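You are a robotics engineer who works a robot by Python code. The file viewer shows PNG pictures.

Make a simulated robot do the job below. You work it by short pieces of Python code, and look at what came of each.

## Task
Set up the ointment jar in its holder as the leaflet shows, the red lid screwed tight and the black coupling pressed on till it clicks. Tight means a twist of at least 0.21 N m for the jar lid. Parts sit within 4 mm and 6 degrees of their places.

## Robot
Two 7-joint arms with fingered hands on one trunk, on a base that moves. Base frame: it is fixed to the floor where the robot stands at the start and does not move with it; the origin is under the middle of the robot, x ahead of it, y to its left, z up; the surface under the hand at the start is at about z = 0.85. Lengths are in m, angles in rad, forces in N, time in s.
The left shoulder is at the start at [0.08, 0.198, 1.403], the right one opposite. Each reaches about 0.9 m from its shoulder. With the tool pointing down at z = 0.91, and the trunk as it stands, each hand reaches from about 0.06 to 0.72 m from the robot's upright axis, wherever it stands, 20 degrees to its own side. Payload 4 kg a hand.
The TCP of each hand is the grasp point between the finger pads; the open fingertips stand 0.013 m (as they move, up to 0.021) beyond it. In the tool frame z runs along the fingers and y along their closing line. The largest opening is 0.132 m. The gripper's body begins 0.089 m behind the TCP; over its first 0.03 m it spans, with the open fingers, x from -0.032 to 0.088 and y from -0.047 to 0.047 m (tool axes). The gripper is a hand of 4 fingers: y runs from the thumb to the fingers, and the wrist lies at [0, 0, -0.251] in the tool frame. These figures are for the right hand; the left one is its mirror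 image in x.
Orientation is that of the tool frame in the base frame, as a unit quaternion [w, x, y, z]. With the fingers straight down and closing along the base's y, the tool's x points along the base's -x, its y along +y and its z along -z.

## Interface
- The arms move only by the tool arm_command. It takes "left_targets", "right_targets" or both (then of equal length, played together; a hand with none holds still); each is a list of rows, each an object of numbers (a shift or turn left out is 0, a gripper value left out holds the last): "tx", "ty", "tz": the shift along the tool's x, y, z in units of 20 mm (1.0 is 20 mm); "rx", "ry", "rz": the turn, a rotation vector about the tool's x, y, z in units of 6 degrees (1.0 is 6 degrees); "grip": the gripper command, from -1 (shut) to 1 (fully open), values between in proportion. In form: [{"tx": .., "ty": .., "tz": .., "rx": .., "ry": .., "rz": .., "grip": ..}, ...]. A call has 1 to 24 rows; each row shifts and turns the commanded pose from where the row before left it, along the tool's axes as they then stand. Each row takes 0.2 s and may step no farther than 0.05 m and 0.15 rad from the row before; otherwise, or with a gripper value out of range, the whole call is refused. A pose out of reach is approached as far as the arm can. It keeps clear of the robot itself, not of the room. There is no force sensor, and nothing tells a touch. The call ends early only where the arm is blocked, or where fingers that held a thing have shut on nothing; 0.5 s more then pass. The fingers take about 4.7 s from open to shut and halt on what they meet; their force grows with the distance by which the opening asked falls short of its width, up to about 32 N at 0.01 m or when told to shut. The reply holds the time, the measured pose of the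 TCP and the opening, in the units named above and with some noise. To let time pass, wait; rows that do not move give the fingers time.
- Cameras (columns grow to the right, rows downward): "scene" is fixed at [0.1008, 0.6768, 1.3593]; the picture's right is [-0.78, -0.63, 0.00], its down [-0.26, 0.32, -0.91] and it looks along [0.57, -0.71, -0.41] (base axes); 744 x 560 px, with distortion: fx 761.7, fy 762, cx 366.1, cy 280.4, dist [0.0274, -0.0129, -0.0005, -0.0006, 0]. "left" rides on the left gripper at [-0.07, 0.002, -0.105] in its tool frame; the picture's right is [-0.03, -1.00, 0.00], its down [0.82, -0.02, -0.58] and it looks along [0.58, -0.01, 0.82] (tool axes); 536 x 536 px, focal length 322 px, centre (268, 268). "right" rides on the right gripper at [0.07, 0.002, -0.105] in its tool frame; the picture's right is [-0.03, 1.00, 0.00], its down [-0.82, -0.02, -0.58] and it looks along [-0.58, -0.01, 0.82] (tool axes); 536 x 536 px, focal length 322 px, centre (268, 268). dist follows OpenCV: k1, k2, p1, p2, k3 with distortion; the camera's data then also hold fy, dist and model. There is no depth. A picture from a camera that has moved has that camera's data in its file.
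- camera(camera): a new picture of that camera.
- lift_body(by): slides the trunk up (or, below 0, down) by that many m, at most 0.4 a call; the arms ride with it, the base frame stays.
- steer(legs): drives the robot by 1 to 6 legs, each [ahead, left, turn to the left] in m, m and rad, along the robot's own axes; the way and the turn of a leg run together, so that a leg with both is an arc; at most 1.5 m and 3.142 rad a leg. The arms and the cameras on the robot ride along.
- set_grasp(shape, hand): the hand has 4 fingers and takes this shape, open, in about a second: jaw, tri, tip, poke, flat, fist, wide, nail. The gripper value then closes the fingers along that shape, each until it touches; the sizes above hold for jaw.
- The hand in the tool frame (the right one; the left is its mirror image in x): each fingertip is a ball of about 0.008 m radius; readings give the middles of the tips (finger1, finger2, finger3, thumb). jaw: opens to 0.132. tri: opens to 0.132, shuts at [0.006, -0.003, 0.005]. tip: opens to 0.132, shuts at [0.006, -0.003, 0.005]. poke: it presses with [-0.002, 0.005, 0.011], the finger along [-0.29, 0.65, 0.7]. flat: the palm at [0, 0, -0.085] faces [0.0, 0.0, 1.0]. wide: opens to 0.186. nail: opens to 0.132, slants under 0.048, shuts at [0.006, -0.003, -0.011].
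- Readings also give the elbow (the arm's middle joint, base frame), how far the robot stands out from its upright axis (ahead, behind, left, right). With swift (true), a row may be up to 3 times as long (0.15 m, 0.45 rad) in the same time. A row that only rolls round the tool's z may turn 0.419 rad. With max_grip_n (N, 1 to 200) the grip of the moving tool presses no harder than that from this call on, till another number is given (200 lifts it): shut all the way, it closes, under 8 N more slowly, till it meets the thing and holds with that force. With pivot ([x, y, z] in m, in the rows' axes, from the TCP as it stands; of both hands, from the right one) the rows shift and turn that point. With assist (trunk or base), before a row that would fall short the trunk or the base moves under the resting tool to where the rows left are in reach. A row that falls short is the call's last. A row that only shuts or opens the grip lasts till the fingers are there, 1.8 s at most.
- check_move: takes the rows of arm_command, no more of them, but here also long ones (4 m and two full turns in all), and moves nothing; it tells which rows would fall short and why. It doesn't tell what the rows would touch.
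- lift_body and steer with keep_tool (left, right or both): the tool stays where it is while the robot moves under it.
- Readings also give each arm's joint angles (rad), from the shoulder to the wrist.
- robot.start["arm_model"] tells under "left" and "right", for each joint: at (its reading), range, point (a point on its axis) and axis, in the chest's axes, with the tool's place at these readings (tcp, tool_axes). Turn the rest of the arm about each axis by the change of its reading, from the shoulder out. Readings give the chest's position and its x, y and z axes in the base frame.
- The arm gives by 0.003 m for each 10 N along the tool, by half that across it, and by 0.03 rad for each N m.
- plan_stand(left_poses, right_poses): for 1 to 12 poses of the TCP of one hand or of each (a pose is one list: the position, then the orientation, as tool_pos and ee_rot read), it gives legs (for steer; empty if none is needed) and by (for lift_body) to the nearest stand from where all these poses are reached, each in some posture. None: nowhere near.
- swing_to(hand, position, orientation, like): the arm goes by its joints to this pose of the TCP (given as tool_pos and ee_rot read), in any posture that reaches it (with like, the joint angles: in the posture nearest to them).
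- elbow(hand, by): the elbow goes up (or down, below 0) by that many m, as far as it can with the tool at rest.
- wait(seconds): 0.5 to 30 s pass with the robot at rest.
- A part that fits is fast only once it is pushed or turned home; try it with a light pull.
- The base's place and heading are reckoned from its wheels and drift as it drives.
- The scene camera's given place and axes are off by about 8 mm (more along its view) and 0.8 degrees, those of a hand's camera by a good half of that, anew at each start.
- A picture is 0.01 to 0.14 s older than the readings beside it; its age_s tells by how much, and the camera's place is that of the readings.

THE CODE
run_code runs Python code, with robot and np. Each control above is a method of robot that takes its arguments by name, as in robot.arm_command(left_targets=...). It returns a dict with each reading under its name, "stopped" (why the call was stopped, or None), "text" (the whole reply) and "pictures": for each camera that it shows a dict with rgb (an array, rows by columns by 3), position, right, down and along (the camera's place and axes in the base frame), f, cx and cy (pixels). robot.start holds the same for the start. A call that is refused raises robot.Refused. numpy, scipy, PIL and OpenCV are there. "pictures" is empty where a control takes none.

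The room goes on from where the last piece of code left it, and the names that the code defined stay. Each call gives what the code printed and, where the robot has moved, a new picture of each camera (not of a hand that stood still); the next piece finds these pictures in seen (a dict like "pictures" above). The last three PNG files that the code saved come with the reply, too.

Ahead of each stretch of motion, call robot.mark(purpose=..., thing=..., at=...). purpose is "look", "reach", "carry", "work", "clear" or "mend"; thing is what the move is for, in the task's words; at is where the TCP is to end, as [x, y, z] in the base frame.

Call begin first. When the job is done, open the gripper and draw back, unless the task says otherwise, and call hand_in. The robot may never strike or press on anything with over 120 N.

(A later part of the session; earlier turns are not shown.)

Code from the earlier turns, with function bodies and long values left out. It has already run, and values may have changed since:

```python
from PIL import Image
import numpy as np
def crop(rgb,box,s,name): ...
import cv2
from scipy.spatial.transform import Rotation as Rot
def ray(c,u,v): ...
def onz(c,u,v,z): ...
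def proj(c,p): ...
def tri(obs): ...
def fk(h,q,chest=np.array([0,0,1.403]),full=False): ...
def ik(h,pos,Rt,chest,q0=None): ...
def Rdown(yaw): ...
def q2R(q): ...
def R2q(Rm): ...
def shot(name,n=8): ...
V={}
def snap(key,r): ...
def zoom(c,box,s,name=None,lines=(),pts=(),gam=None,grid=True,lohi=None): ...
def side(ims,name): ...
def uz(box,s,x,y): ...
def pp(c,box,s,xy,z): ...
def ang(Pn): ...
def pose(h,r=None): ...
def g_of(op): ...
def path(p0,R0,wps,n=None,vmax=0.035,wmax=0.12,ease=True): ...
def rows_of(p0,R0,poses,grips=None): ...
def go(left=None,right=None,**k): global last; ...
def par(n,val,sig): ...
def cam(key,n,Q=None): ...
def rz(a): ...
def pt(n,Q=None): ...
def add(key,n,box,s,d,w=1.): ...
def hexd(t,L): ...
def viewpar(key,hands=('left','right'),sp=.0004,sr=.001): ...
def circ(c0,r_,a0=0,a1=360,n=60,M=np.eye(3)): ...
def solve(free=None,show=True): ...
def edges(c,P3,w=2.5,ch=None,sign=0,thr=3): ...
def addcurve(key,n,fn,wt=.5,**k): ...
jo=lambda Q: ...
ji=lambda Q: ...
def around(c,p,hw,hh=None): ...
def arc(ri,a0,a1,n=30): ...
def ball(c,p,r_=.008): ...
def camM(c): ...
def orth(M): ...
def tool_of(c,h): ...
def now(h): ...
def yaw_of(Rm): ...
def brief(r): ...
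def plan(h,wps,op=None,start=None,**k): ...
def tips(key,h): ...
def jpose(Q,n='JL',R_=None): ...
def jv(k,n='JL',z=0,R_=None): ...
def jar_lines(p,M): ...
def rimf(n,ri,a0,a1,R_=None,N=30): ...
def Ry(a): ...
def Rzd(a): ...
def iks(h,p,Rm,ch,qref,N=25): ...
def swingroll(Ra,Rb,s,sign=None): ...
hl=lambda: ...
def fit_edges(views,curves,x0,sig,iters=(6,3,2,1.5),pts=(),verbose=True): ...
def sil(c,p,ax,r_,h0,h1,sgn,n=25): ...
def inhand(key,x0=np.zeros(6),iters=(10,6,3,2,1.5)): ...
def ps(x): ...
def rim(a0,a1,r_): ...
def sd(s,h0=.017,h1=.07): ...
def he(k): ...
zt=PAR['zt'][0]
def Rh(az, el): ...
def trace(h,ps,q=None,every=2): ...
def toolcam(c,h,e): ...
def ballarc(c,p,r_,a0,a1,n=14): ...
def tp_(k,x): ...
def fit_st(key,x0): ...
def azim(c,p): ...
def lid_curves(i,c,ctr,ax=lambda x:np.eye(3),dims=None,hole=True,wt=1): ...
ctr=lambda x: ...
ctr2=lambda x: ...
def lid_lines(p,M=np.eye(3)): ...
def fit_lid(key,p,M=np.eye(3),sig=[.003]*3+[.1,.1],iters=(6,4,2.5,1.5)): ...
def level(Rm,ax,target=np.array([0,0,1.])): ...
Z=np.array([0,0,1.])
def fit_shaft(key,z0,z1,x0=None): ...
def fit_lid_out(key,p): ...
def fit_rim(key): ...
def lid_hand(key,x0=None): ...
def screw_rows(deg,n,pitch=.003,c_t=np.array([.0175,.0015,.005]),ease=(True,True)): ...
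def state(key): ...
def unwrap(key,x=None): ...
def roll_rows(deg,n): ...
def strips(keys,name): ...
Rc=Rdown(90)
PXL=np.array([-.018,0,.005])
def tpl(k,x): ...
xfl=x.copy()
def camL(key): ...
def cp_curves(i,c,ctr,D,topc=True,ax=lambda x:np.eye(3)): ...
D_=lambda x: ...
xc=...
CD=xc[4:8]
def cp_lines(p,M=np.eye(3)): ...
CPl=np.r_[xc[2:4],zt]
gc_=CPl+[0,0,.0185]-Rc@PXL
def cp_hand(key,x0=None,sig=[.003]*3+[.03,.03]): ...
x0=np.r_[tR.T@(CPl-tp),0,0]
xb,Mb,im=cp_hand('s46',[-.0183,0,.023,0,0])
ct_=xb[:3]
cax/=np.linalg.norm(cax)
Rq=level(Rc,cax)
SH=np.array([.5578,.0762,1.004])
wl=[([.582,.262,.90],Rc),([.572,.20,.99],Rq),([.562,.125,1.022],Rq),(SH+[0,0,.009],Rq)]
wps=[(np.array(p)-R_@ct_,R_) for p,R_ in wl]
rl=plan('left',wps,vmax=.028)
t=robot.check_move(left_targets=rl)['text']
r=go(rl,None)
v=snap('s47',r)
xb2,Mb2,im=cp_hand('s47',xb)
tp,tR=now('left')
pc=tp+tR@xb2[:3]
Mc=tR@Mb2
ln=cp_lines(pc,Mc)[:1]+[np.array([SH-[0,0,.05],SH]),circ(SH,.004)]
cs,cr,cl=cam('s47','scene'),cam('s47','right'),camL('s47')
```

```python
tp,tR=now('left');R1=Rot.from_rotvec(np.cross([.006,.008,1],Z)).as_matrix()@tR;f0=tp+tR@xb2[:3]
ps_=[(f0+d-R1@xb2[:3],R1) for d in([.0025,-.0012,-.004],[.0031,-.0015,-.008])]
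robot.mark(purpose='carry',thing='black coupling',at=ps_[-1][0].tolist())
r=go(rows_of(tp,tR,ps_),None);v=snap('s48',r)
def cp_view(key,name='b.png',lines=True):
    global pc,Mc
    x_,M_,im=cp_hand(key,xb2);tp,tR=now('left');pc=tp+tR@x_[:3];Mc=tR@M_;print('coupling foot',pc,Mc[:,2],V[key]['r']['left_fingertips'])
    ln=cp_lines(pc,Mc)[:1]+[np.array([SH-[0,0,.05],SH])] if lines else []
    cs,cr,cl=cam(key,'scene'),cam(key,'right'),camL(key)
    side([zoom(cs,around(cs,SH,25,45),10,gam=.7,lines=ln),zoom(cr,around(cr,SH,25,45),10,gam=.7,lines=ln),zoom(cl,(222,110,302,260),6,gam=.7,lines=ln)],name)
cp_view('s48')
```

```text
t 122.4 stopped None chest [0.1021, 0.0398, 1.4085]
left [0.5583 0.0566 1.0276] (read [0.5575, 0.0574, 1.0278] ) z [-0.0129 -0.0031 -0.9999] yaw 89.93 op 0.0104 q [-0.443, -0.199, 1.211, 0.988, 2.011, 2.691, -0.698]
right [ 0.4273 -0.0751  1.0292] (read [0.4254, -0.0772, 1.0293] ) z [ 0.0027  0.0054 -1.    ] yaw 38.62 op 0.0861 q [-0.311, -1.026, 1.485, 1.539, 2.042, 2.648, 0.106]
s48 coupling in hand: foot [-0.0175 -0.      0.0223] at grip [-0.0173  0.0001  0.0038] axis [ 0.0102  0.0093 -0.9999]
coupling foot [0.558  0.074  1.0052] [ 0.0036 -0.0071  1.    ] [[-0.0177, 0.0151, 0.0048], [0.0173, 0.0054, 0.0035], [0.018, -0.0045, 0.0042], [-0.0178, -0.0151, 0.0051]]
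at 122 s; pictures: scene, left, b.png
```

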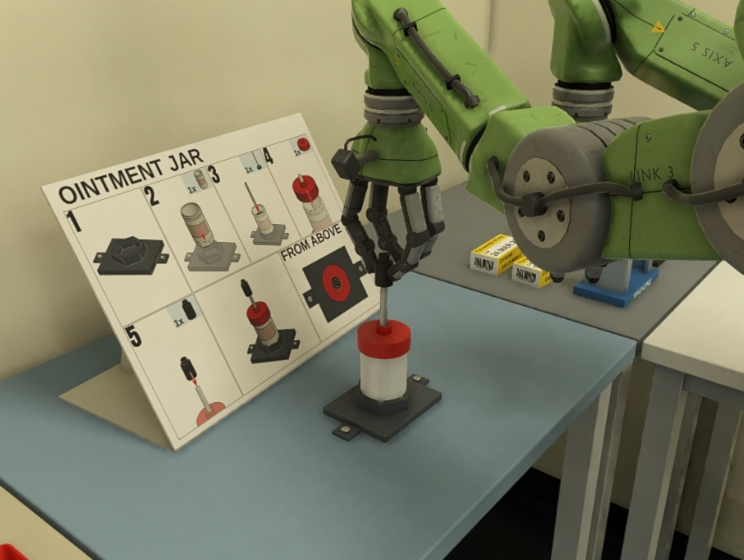

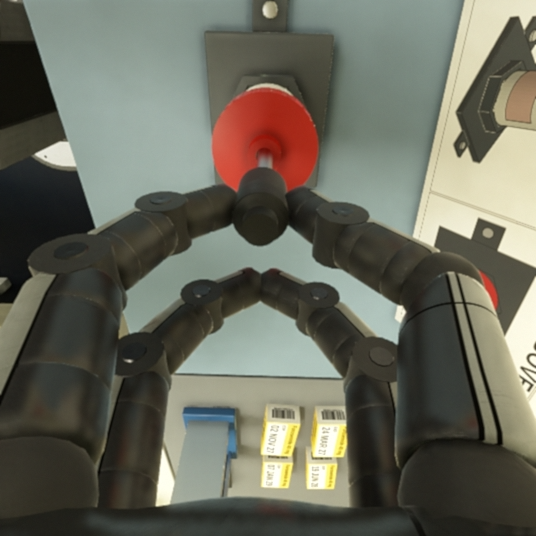

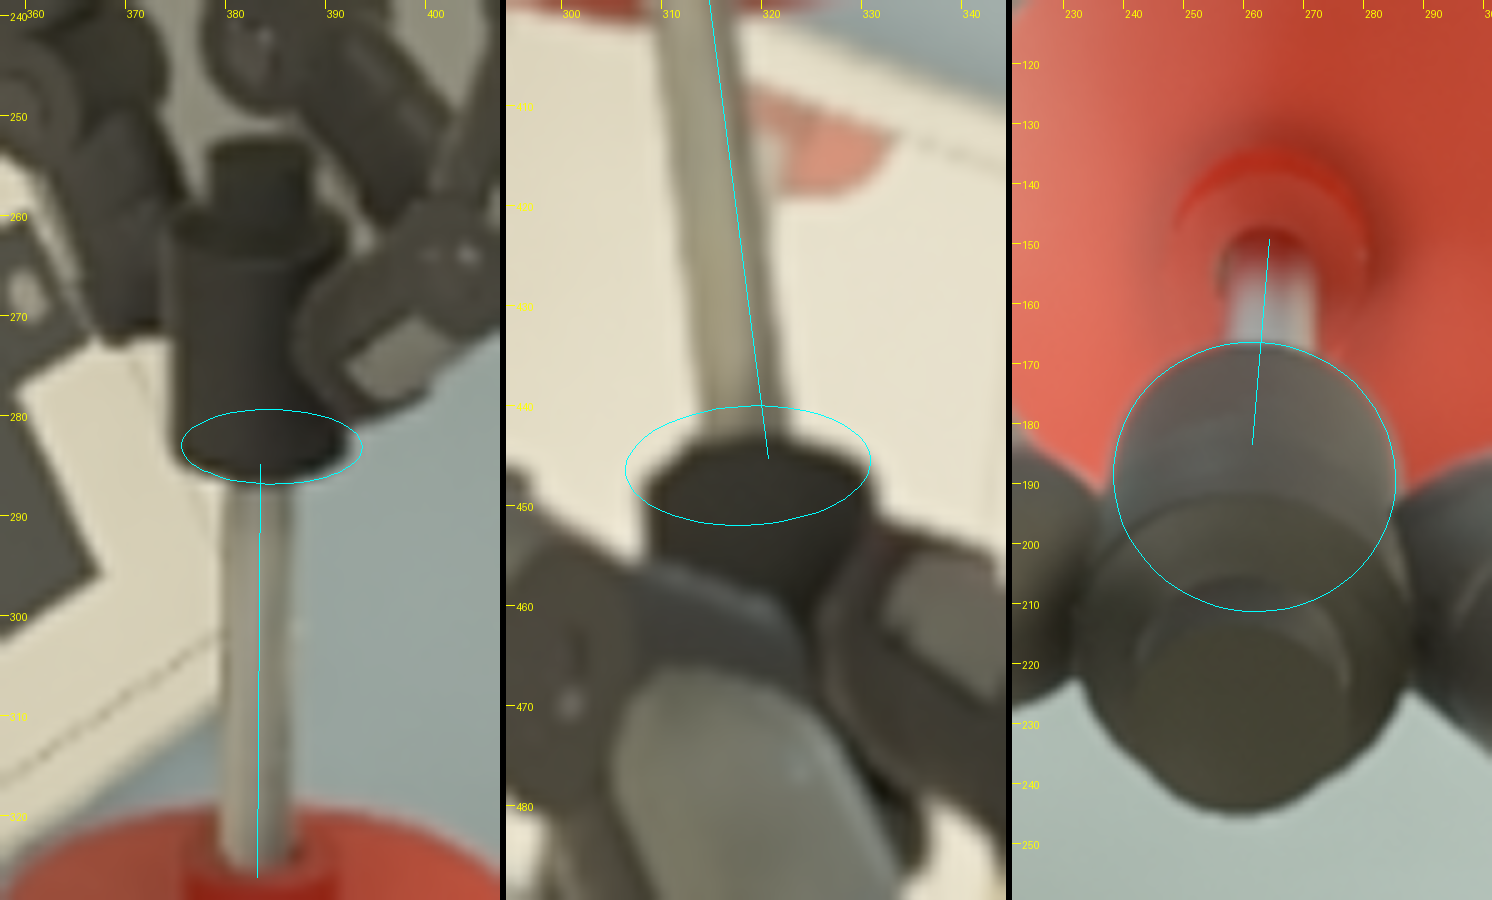

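```python
tp,tR=now('left');zc0=tp[2];ps_=[(tp+[.0005,0,-z],tR) for z in(.001,.003,.006,.009,.012)]
robot.mark(purpose='work',thing='black coupling',at=(tp-[0,0,.018]).tolist())
r=go(rows_of(tp,tR,ps_),None);v=snap('s49',r);cp_view('s49',lines=False);print('down',zc0-now('left')[0][2])
```

```text
t 123.6 stopped None chest [0.1001, 0.0406, 1.4094]
left [0.5589 0.0554 1.0185] (read [0.5588, 0.0568, 1.0174] ) z [-0.0108 -0.0021 -0.9999] yaw 89.96 op 0.0103 q [-0.442, -0.185, 1.157, 1.016, 2.04, 2.656, -0.668]
right [ 0.4272 -0.0751  1.0294] (read [0.4254, -0.0772, 1.0296] ) z [ 0.0035  0.0056 -1.    ] yaw 38.61 op 0.0861 q [-0.311, -1.025, 1.485, 1.538, 2.044, 2.648, 0.106]
s49 coupling in hand: foot [-0.0175  0.0001  0.0215] at grip [-0.0174  0.      0.003 ] axis [ 0.0065 -0.0011 -1.    ]
coupling foot [0.5586 0.0728 0.997 ] [ 0.0119 -0.0045  0.9999] [[-0.0177, 0.0151, 0.0048], [0.0173, 0.0054, 0.0035], [0.018, -0.0045, 0.0042], [-0.0178, -0.0151, 0.0051]]
down 0.009072246345865898
at 124 s; pictures: scene, left, b.png
```

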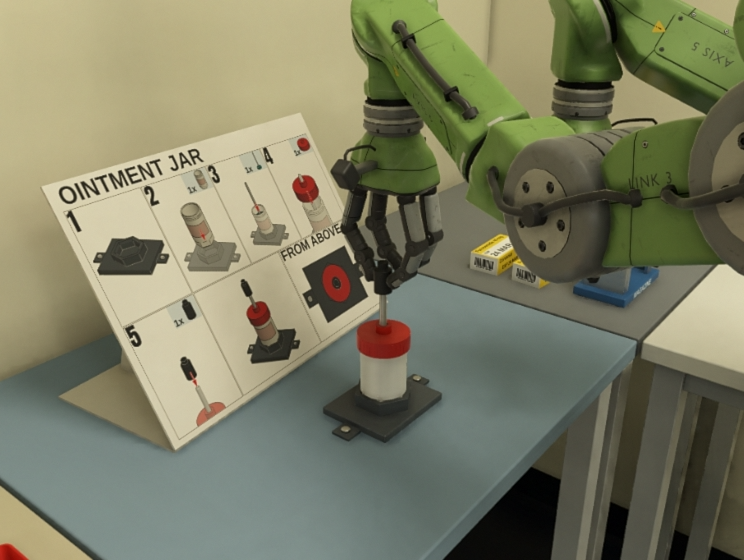

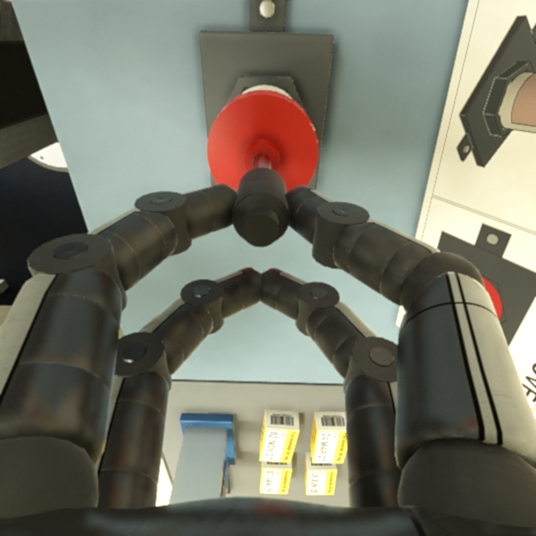

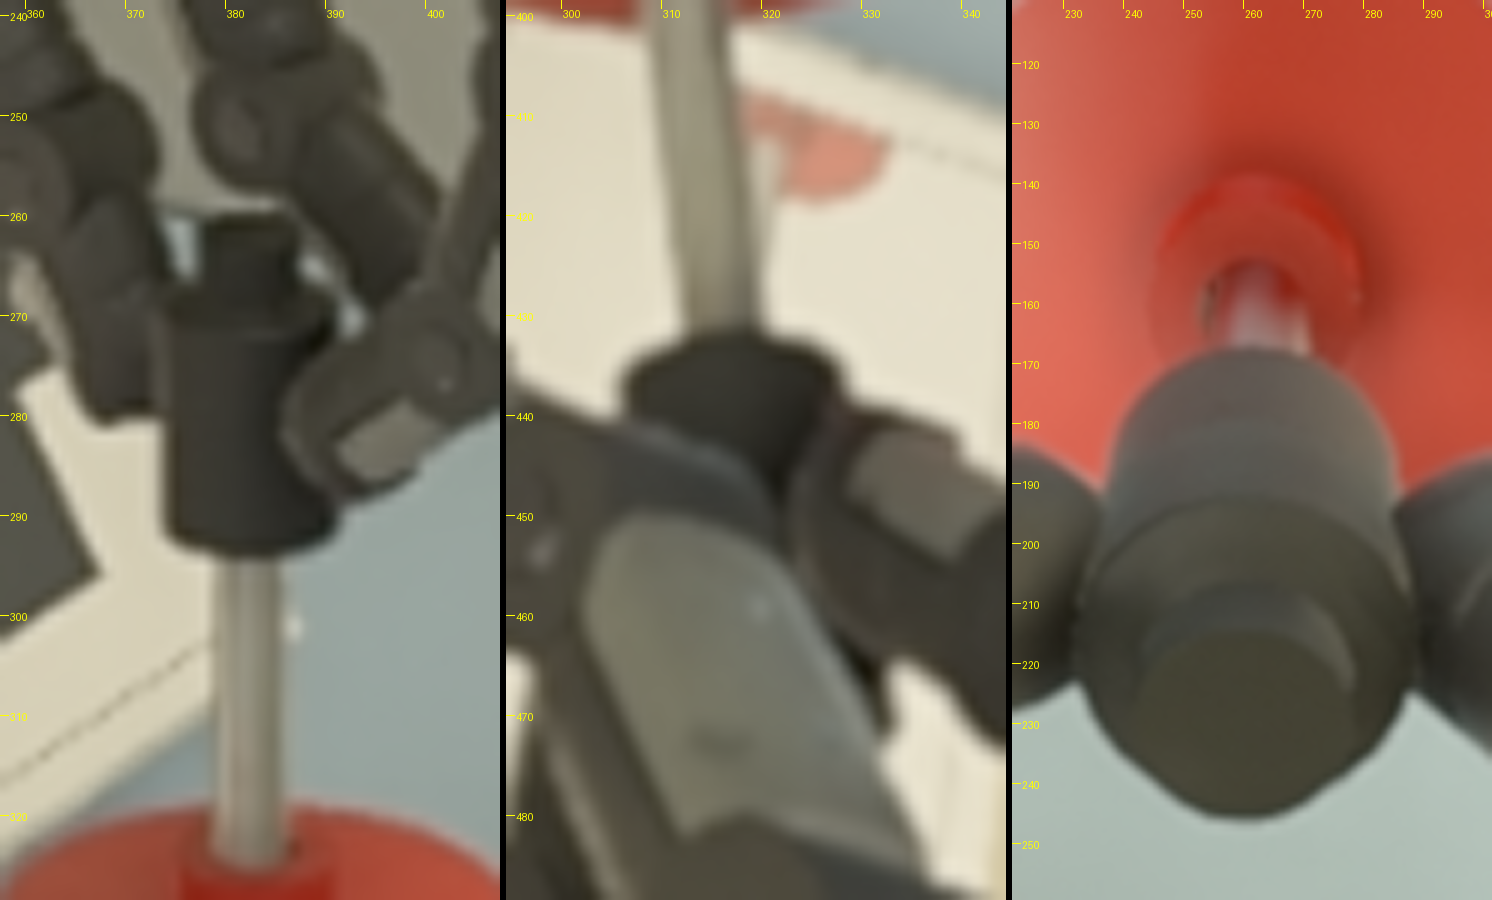

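```python
tp,tR=now('left');ps_=[(tp+[-.0006,0,-z],tR) for z in(.0005,.002,.0035,.005)]
r=go(rows_of(tp,tR,ps_),None,max_grip_n=28);v=snap('s50',r);cp_view('s50',lines=False);print('down',zc0-now('left')[0][2],'of 0.017')
```

```text
t 124.9 stopped None chest [0.1014, 0.0407, 1.4085]
left [0.5594 0.0555 1.0146] (read [0.5587, 0.0575, 1.0163] ) z [-0.0072 -0.     -1.    ] yaw 89.85 op 0.0107 q [-0.445, -0.183, 1.143, 1.026, 2.046, 2.644, -0.658]
right [ 0.4267 -0.0757  1.0282] (read [0.4254, -0.0765, 1.0288] ) z [ 0.0021  0.0055 -1.    ] yaw 38.73 op 0.0861 q [-0.311, -1.025, 1.485, 1.538, 2.044, 2.648, 0.106]
s50 coupling in hand: foot [-0.0175  0.0003  0.0208] at grip [-0.0173  0.0006  0.0023] axis [ 0.0101  0.0115 -0.9999]
coupling foot [0.5589 0.073  0.9938] [-0.0043 -0.01    0.9999] [[-0.0181, 0.0157, 0.0045], [0.0182, 0.0039, 0.0046], [0.0175, -0.0049, 0.0033], [-0.0184, -0.0144, 0.0039]]
down 0.013010221219314388 of 0.017
at 125 s; pictures: scene, b.png
```

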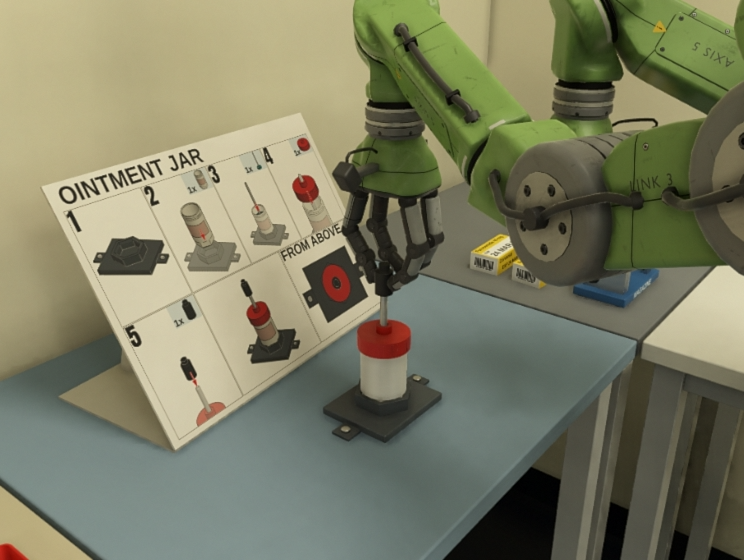

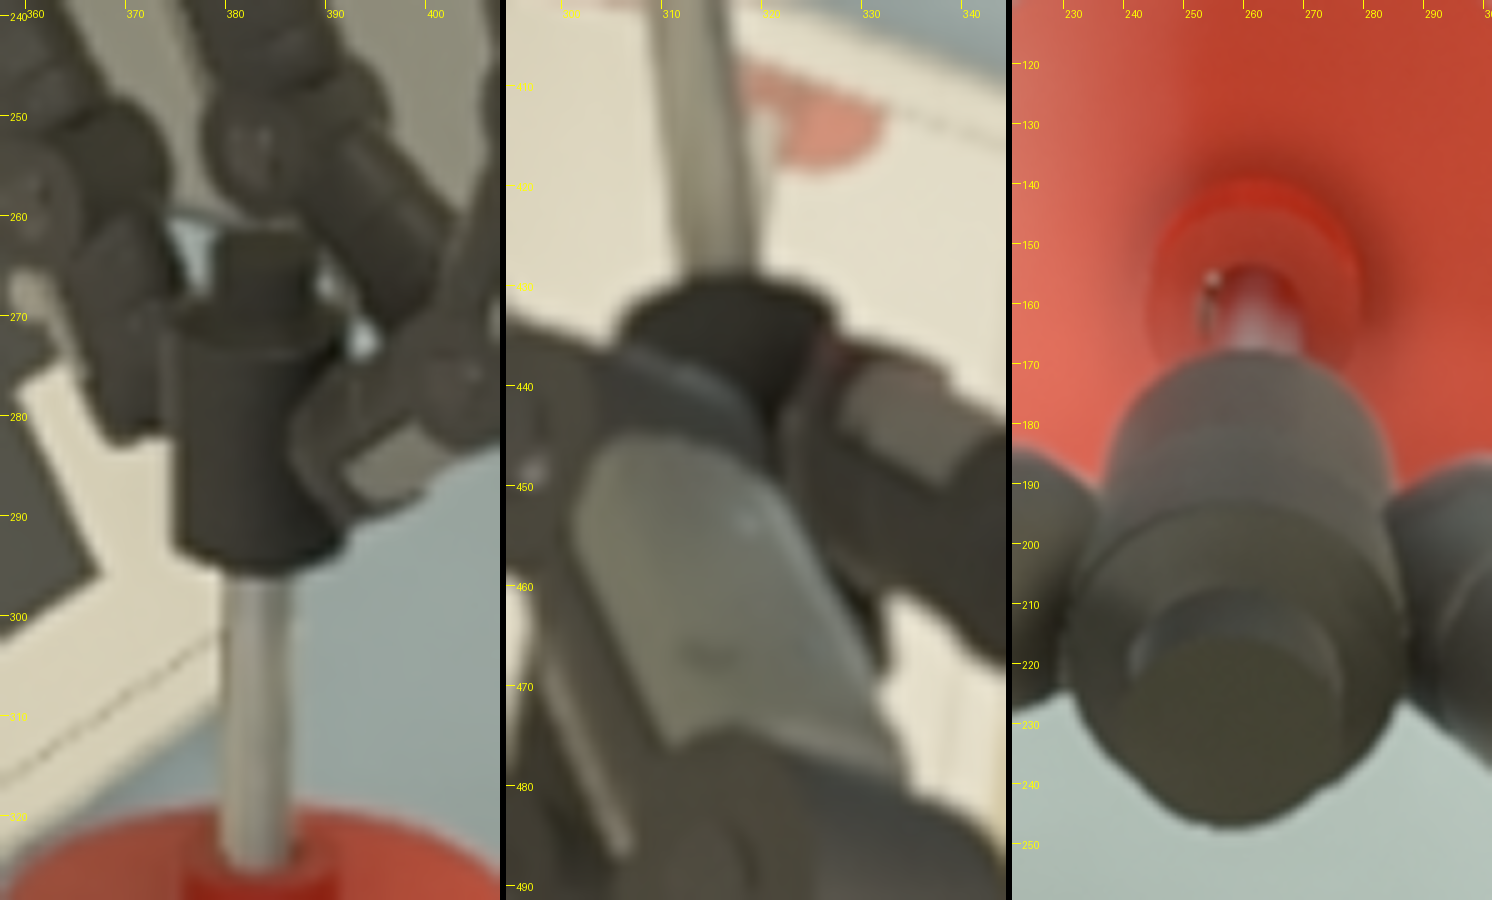

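```python
tp,tR=now('left');ps_=[(tp+[0,.0003,-z],tR) for z in(.0015,.003,.0045)]
r=go(rows_of(tp,tR,ps_),None);v=snap('s51',r);cp_view('s51',lines=False);print('down',zc0-now('left')[0][2],'of 0.0215')
# the leaflet's finished view, rectified
A=np.array([.6743,.2794,.853]);B=np.array([.7116,-.1343,.855]);C=np.array([.857,-.12,1.1149])
eu=(B-A)/np.linalg.norm(B-A);ev=(C-B)-eu*((C-B)@eu);ev/=np.linalg.norm(ev)
uu,vv=np.meshgrid(np.arange(.13,.26,.00015),np.arange(.15,0,-.00015));G=A+uu[...,None]*eu+vv[...,None]*ev
ims=[]
for k in('s10','s6'):
    c=cam(k,'right');m=proj(c,G.reshape(-1,3)).reshape(*uu.shape,2).astype(np.float32)
    ims.append(Image.fromarray(np.clip(cv2.remap(c['f32'].astype(np.float32),m[...,0],m[...,1],cv2.INTER_CUBIC),0,255).astype(np.uint8)))
side(ims,'a.png')
```

```text
t 125.9 stopped None chest [0.101, 0.0406, 1.4085]
left [0.5589 0.0566 1.0107] (read [0.5587, 0.058, 1.011] ) z [-0.0069 -0.0015 -1.    ] yaw 89.97 op 0.0107 q [-0.443, -0.182, 1.124, 1.038, 2.058, 2.63, -0.646]
right [ 0.4265 -0.0758  1.0284] (read [0.4252, -0.0766, 1.029] ) z [ 0.0023  0.0056 -1.    ] yaw 38.72 op 0.0861 q [-0.311, -1.025, 1.485, 1.538, 2.042, 2.648, 0.106]
s51 coupling in hand: foot [-0.0178  0.0002  0.0194] at grip [-0.018   0.0004  0.001 ] axis [-0.0073  0.0101 -0.9999]
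coupling foot [0.5586 0.0745 0.9912] [-0.0032  0.0088  1.    ] [[-0.0181, 0.0157, 0.0045], [0.0182, 0.0039, 0.0046], [0.0175, -0.0049, 0.0033], [-0.0184, -0.0144, 0.0039]]
down 0.016908706600080148 of 0.0215
at 126 s; pictures: scene, left, b.png, a.png
```

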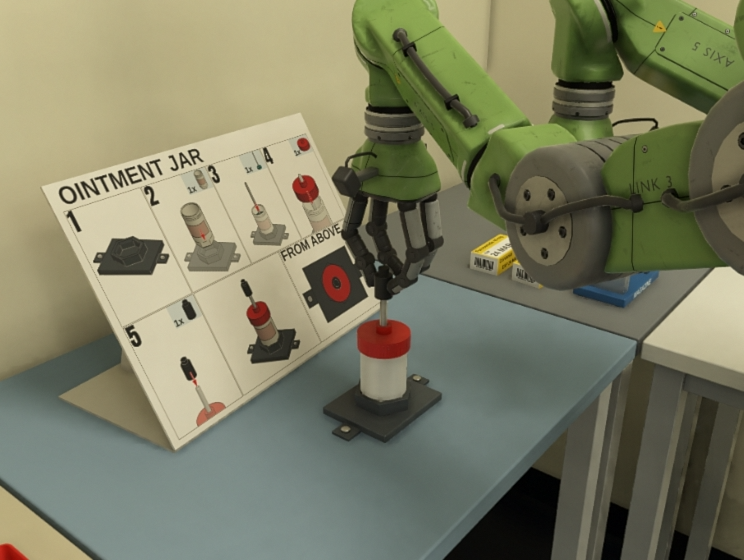

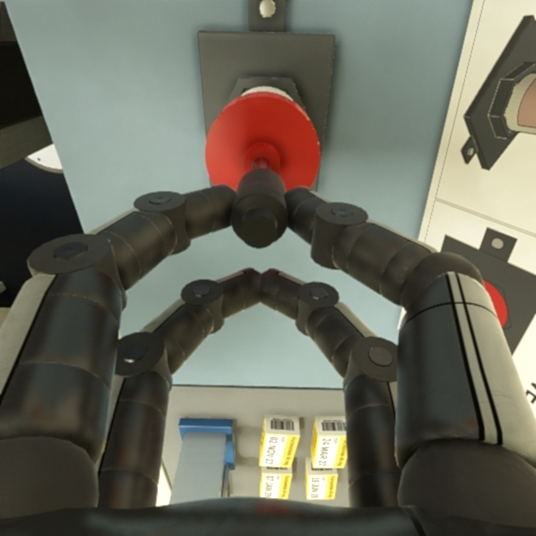

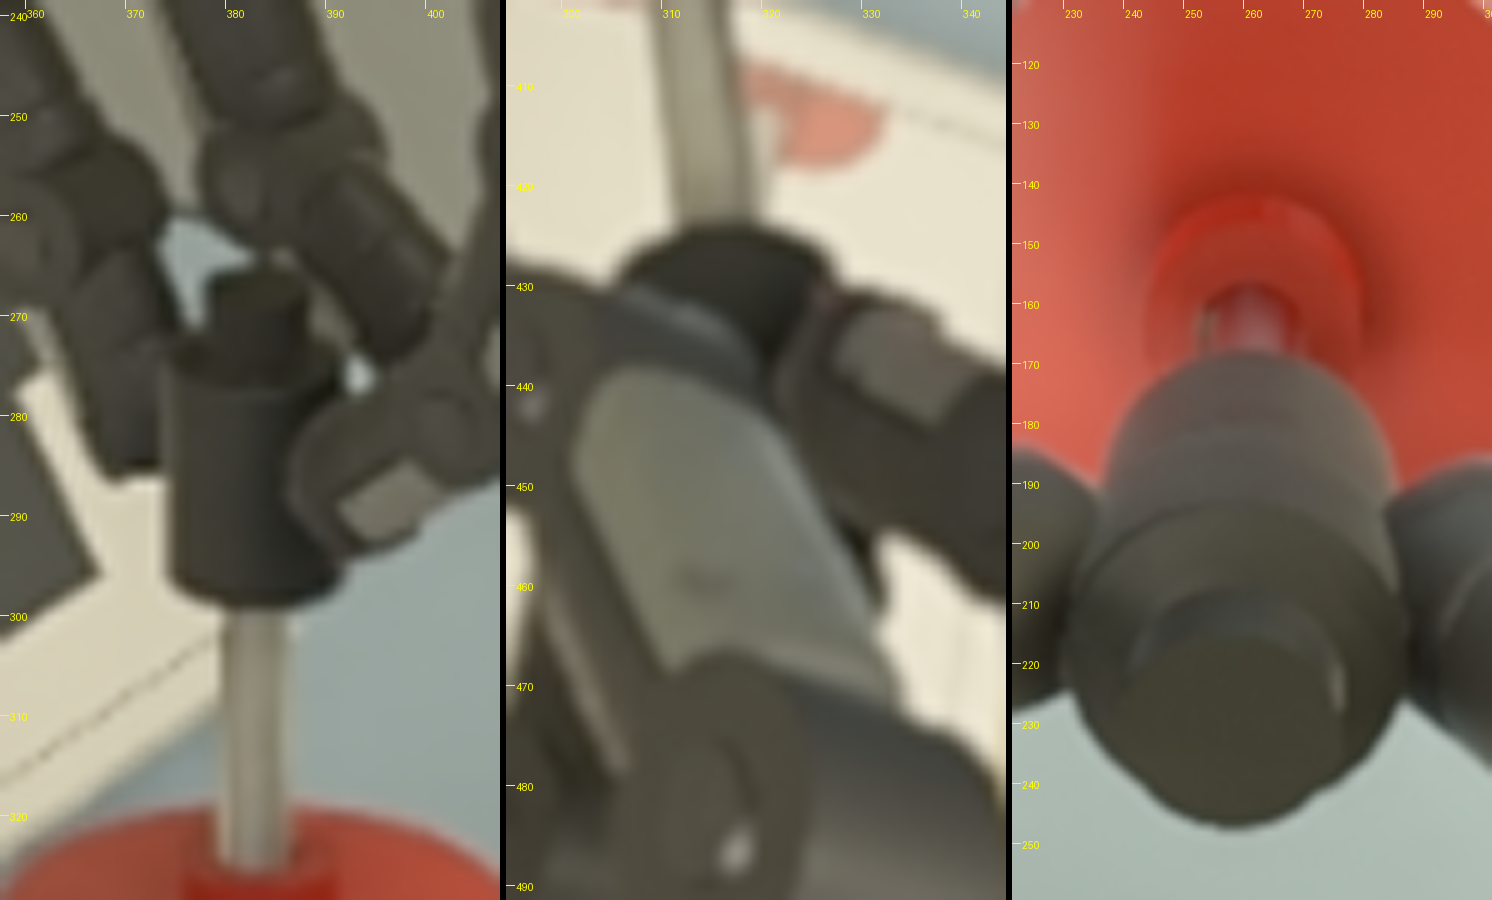

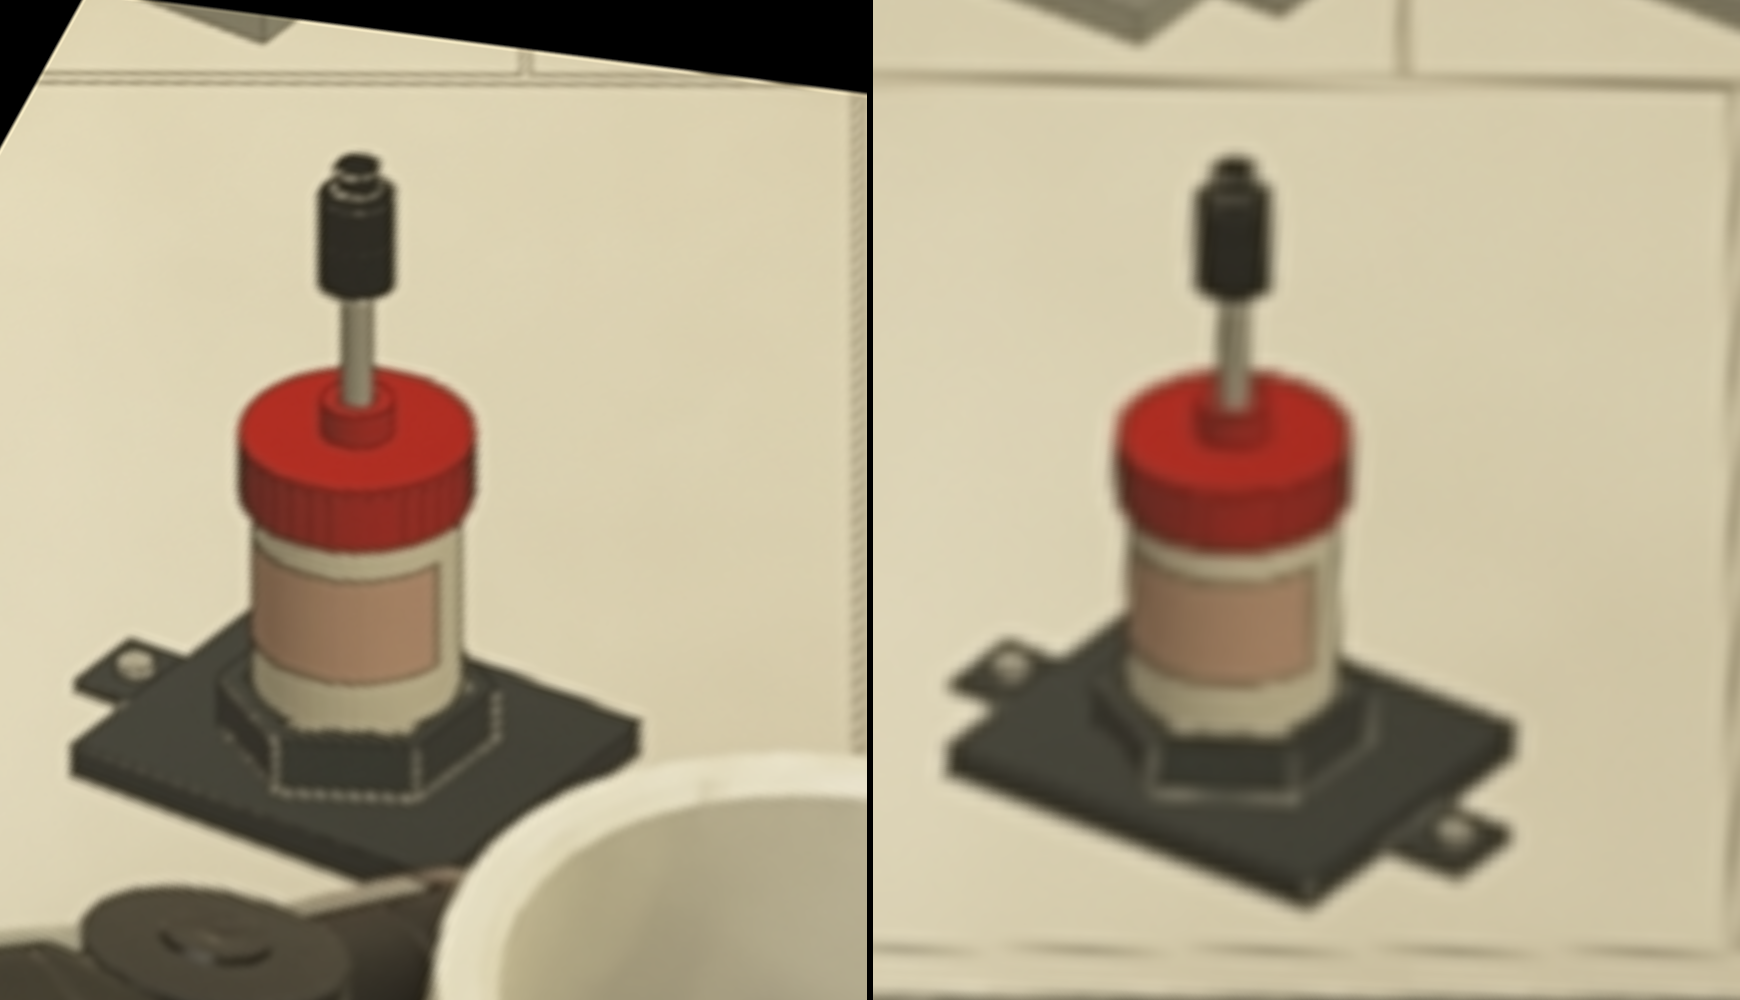

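```python
tp,tR=now('left');ps_=[(tp+[0,0,-z],tR) for z in(.0018,.0036)]
r=go(rows_of(tp,tR,ps_),None);v=snap('s52',r);cp_view('s52',lines=False);print('down',zc0-now('left')[0][2],'of 0.0251')
def foot_z(key):
    c=cam(key,'scene');a=azim(c,SH)
    x,_=fit_edges([c],[(0,lambda x,c:circ([SH[0]+.78*x[1],SH[1]+.63*x[1],x[0]],CD[0],a-85,a+60,25),{})],[pc[2],0],[.004,.002],(4,2.5,1.5),verbose=False);return x
print(foot_z('s51'),foot_z('s52'))
```

```text
t 126.8 stopped None chest [0.1012, 0.0419, 1.4089]
left [0.5604 0.0562 1.0096] (read [0.5589, 0.057, 1.0103] ) z [-0.0047 -0.0025 -1.    ] yaw 89.89 op 0.011 q [-0.445, -0.178, 1.117, 1.04, 2.059, 2.625, -0.642]
right [ 0.4263 -0.0756  1.0285] (read [0.4249, -0.0764, 1.029] ) z [ 0.0027  0.0054 -1.    ] yaw 38.73 op 0.0861 q [-0.311, -1.025, 1.485, 1.538, 2.044, 2.648, 0.106]
s52 coupling in hand: foot [-0.0175  0.0004  0.0202] at grip [-0.0174  0.0006  0.0017] axis [ 0.0072  0.0077 -0.9999]
coupling foot [0.5599 0.0737 0.9893] [-0.003  -0.0046  1.    ] [[-0.0181, 0.0157, 0.0045], [0.0182, 0.0039, 0.0046], [0.0175, -0.0049, 0.0033], [-0.0184, -0.0144, 0.0039]]
down 0.01803127238093305 of 0.0251
[0.9911 0.0003] [0.991  0.0002]
at 127 s; pictures: scene, b.png
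```

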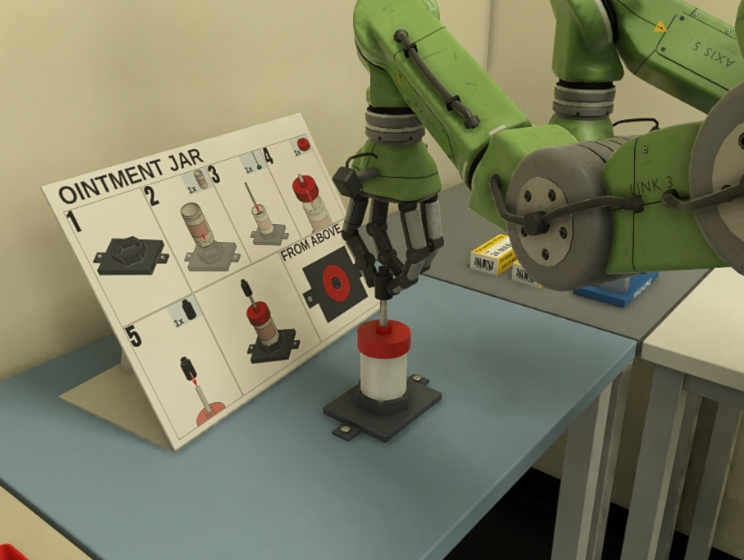

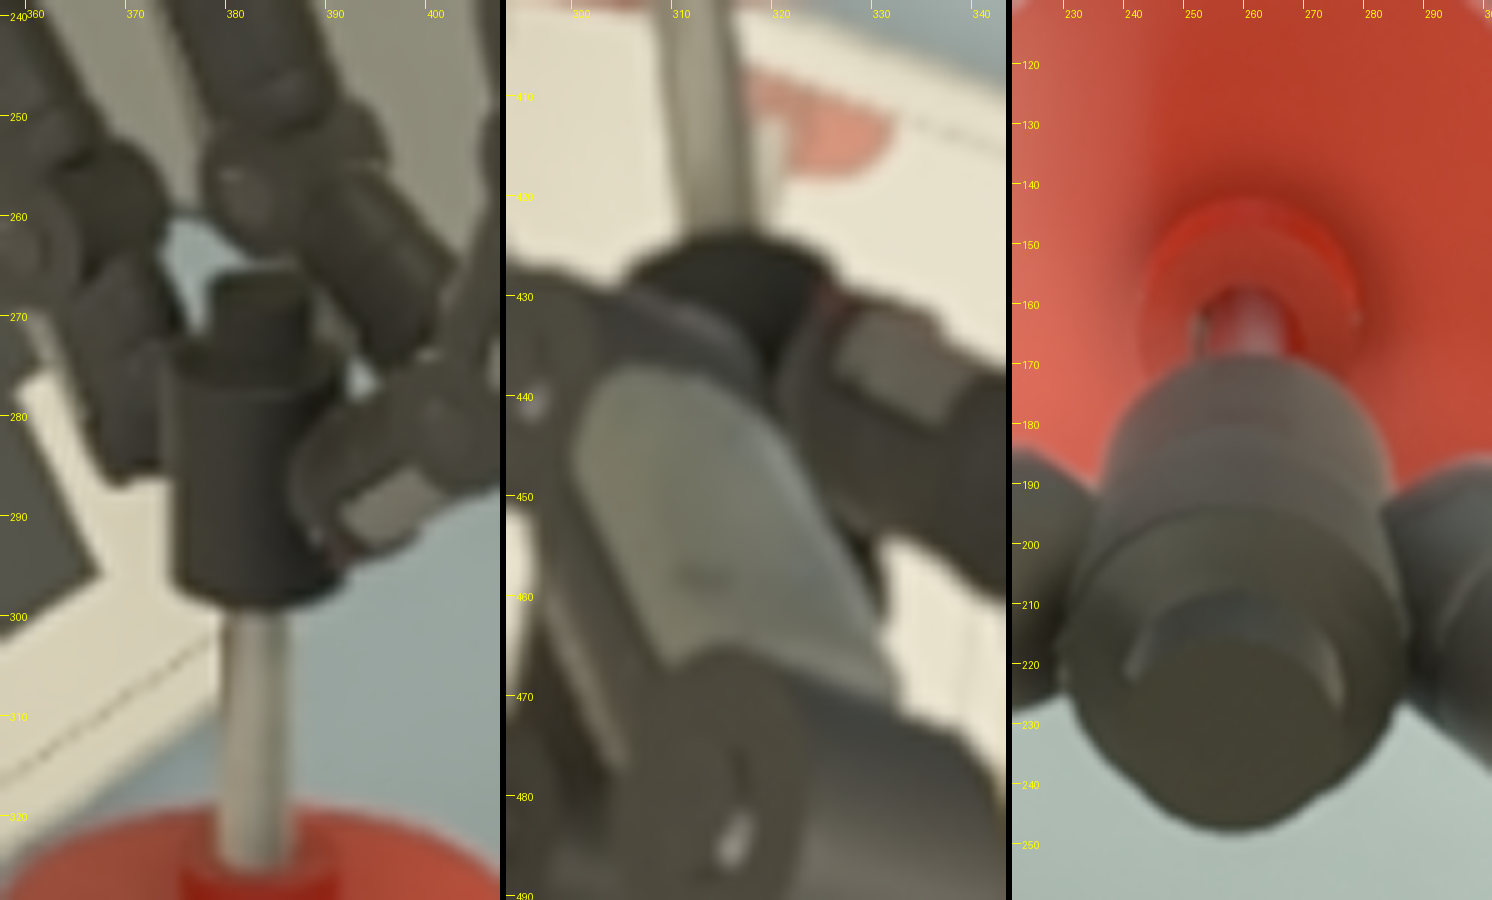

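```python
tp,tR=now('left');ps_=[(tp+[-.0005,0,z],tR) for z in(.006,.012,.019,.0245)]
robot.mark(purpose='work',thing='black coupling',at=(tp+[0,0,.017]).tolist())
r=go(rows_of(tp,tR,ps_),None);v=snap('s53',r);cp_view('s53',lines=False);print(foot_z('s53'))
```

```text
t 128.0 stopped None chest [0.102, 0.0406, 1.4087]
left [0.5581 0.058  1.0264] (read [0.5591, 0.0602, 1.0264] ) z [-0.0123  0.002  -0.9999] yaw 89.91 op 0.0111 q [-0.442, -0.213, 1.241, 0.962, 2.032, 2.662, -0.675]
right [ 0.427  -0.0769  1.0291] (read [0.426, -0.0771, 1.0292] ) z [ 0.0024  0.0072 -1.    ] yaw 38.72 op 0.0861 q [-0.311, -1.026, 1.487, 1.538, 2.042, 2.649, 0.105]
s53 coupling in hand: foot [-0.0171  0.0003  0.0215] at grip [-0.0173  0.0004  0.003 ] axis [-0.0063  0.0064 -1.    ]
coupling foot [0.5576 0.0752 1.0049] [0.0059 0.0044 1.    ] [[-0.0181, 0.0157, 0.0045], [0.0182, 0.0039, 0.0046], [0.0175, -0.0049, 0.0033], [-0.0184, -0.0144, 0.0039]]
[1.006 0.001]
at 128 s; pictures: scene, left, b.png
```

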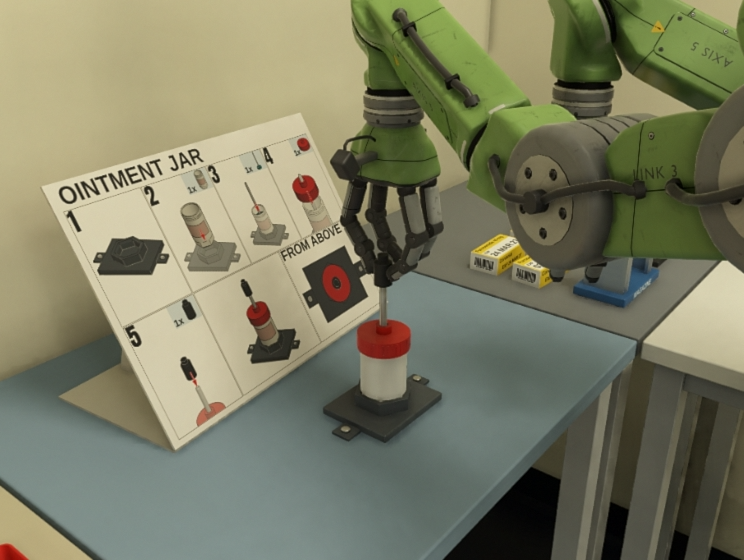

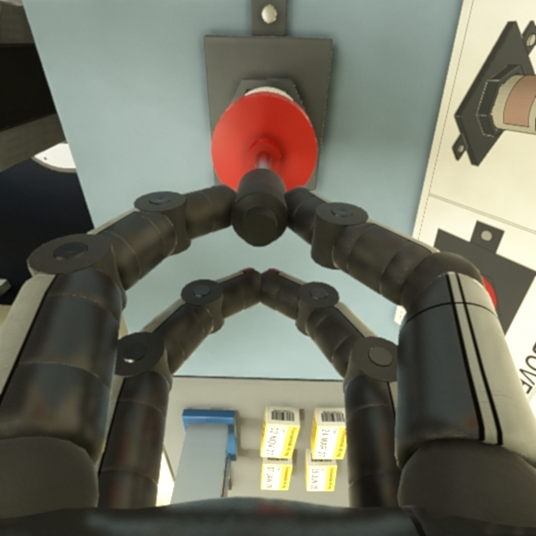

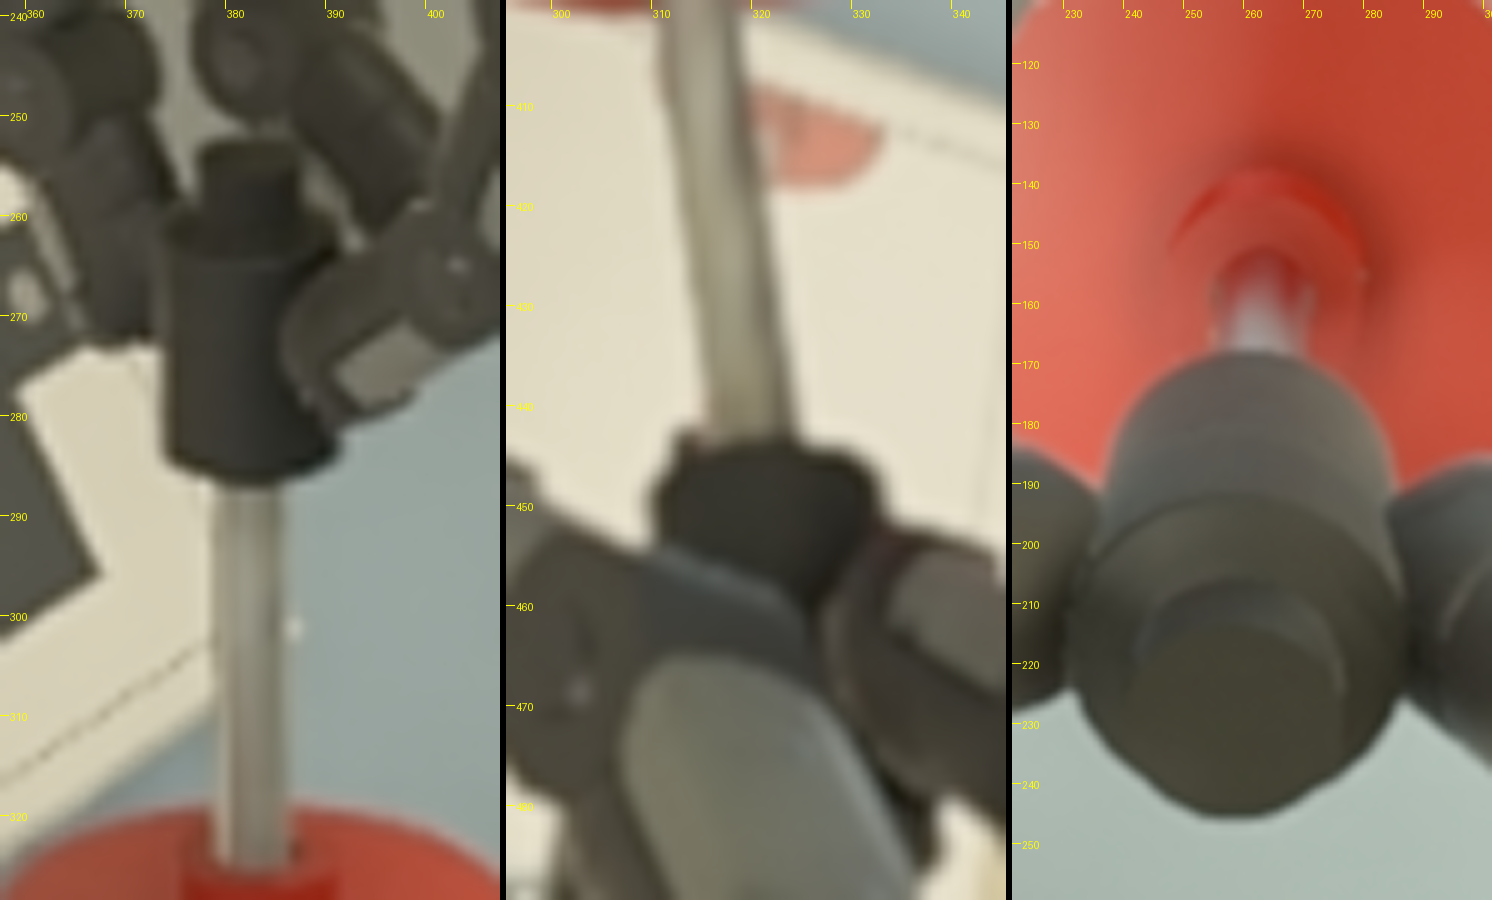

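```python
tp,tR=now('left');z1=tp[2];ps_=[(tp+[-.0004,-.0004,-z],tR) for z in(.005,.011,.015)]
robot.mark(purpose='work',thing='black coupling',at=ps_[-1][0].tolist())
r=go(rows_of(tp,tR,ps_),None);v=snap('s54',r);cp_view('s54',lines=False);print(foot_z('s54'),'down',z1-now('left')[0][2])
```

```text
t 129.0 stopped None chest [0.102, 0.0406, 1.4087]
left [0.557  0.0577 1.012 ] (read [0.5578, 0.0583, 1.0114] ) z [-0.0109  0.0006 -0.9999] yaw 89.81 op 0.0111 q [-0.445, -0.206, 1.175, 1.004, 2.07, 2.615, -0.634]
right [ 0.4267 -0.0769  1.0292] (read [0.4257, -0.0771, 1.0293] ) z [ 0.0027  0.0071 -1.    ] yaw 38.73 op 0.0861 q [-0.311, -1.026, 1.485, 1.539, 2.042, 2.648, 0.106]
s54 coupling in hand: foot [-0.0176  0.0001  0.0209] at grip [-0.0176  0.0004  0.0024] axis [ 0.0017  0.0133 -0.9999]
coupling foot [0.5567 0.0753 0.9911] [-0.0024 -0.0022  1.    ] [[-0.0181, 0.0157, 0.0045], [0.0182, 0.0039, 0.0046], [0.0175, -0.0049, 0.0033], [-0.0184, -0.0144, 0.0039]]
[ 0.9907 -0.0004] down 0.014403718754409711
at 129 s; pictures: scene, left, b.png
```

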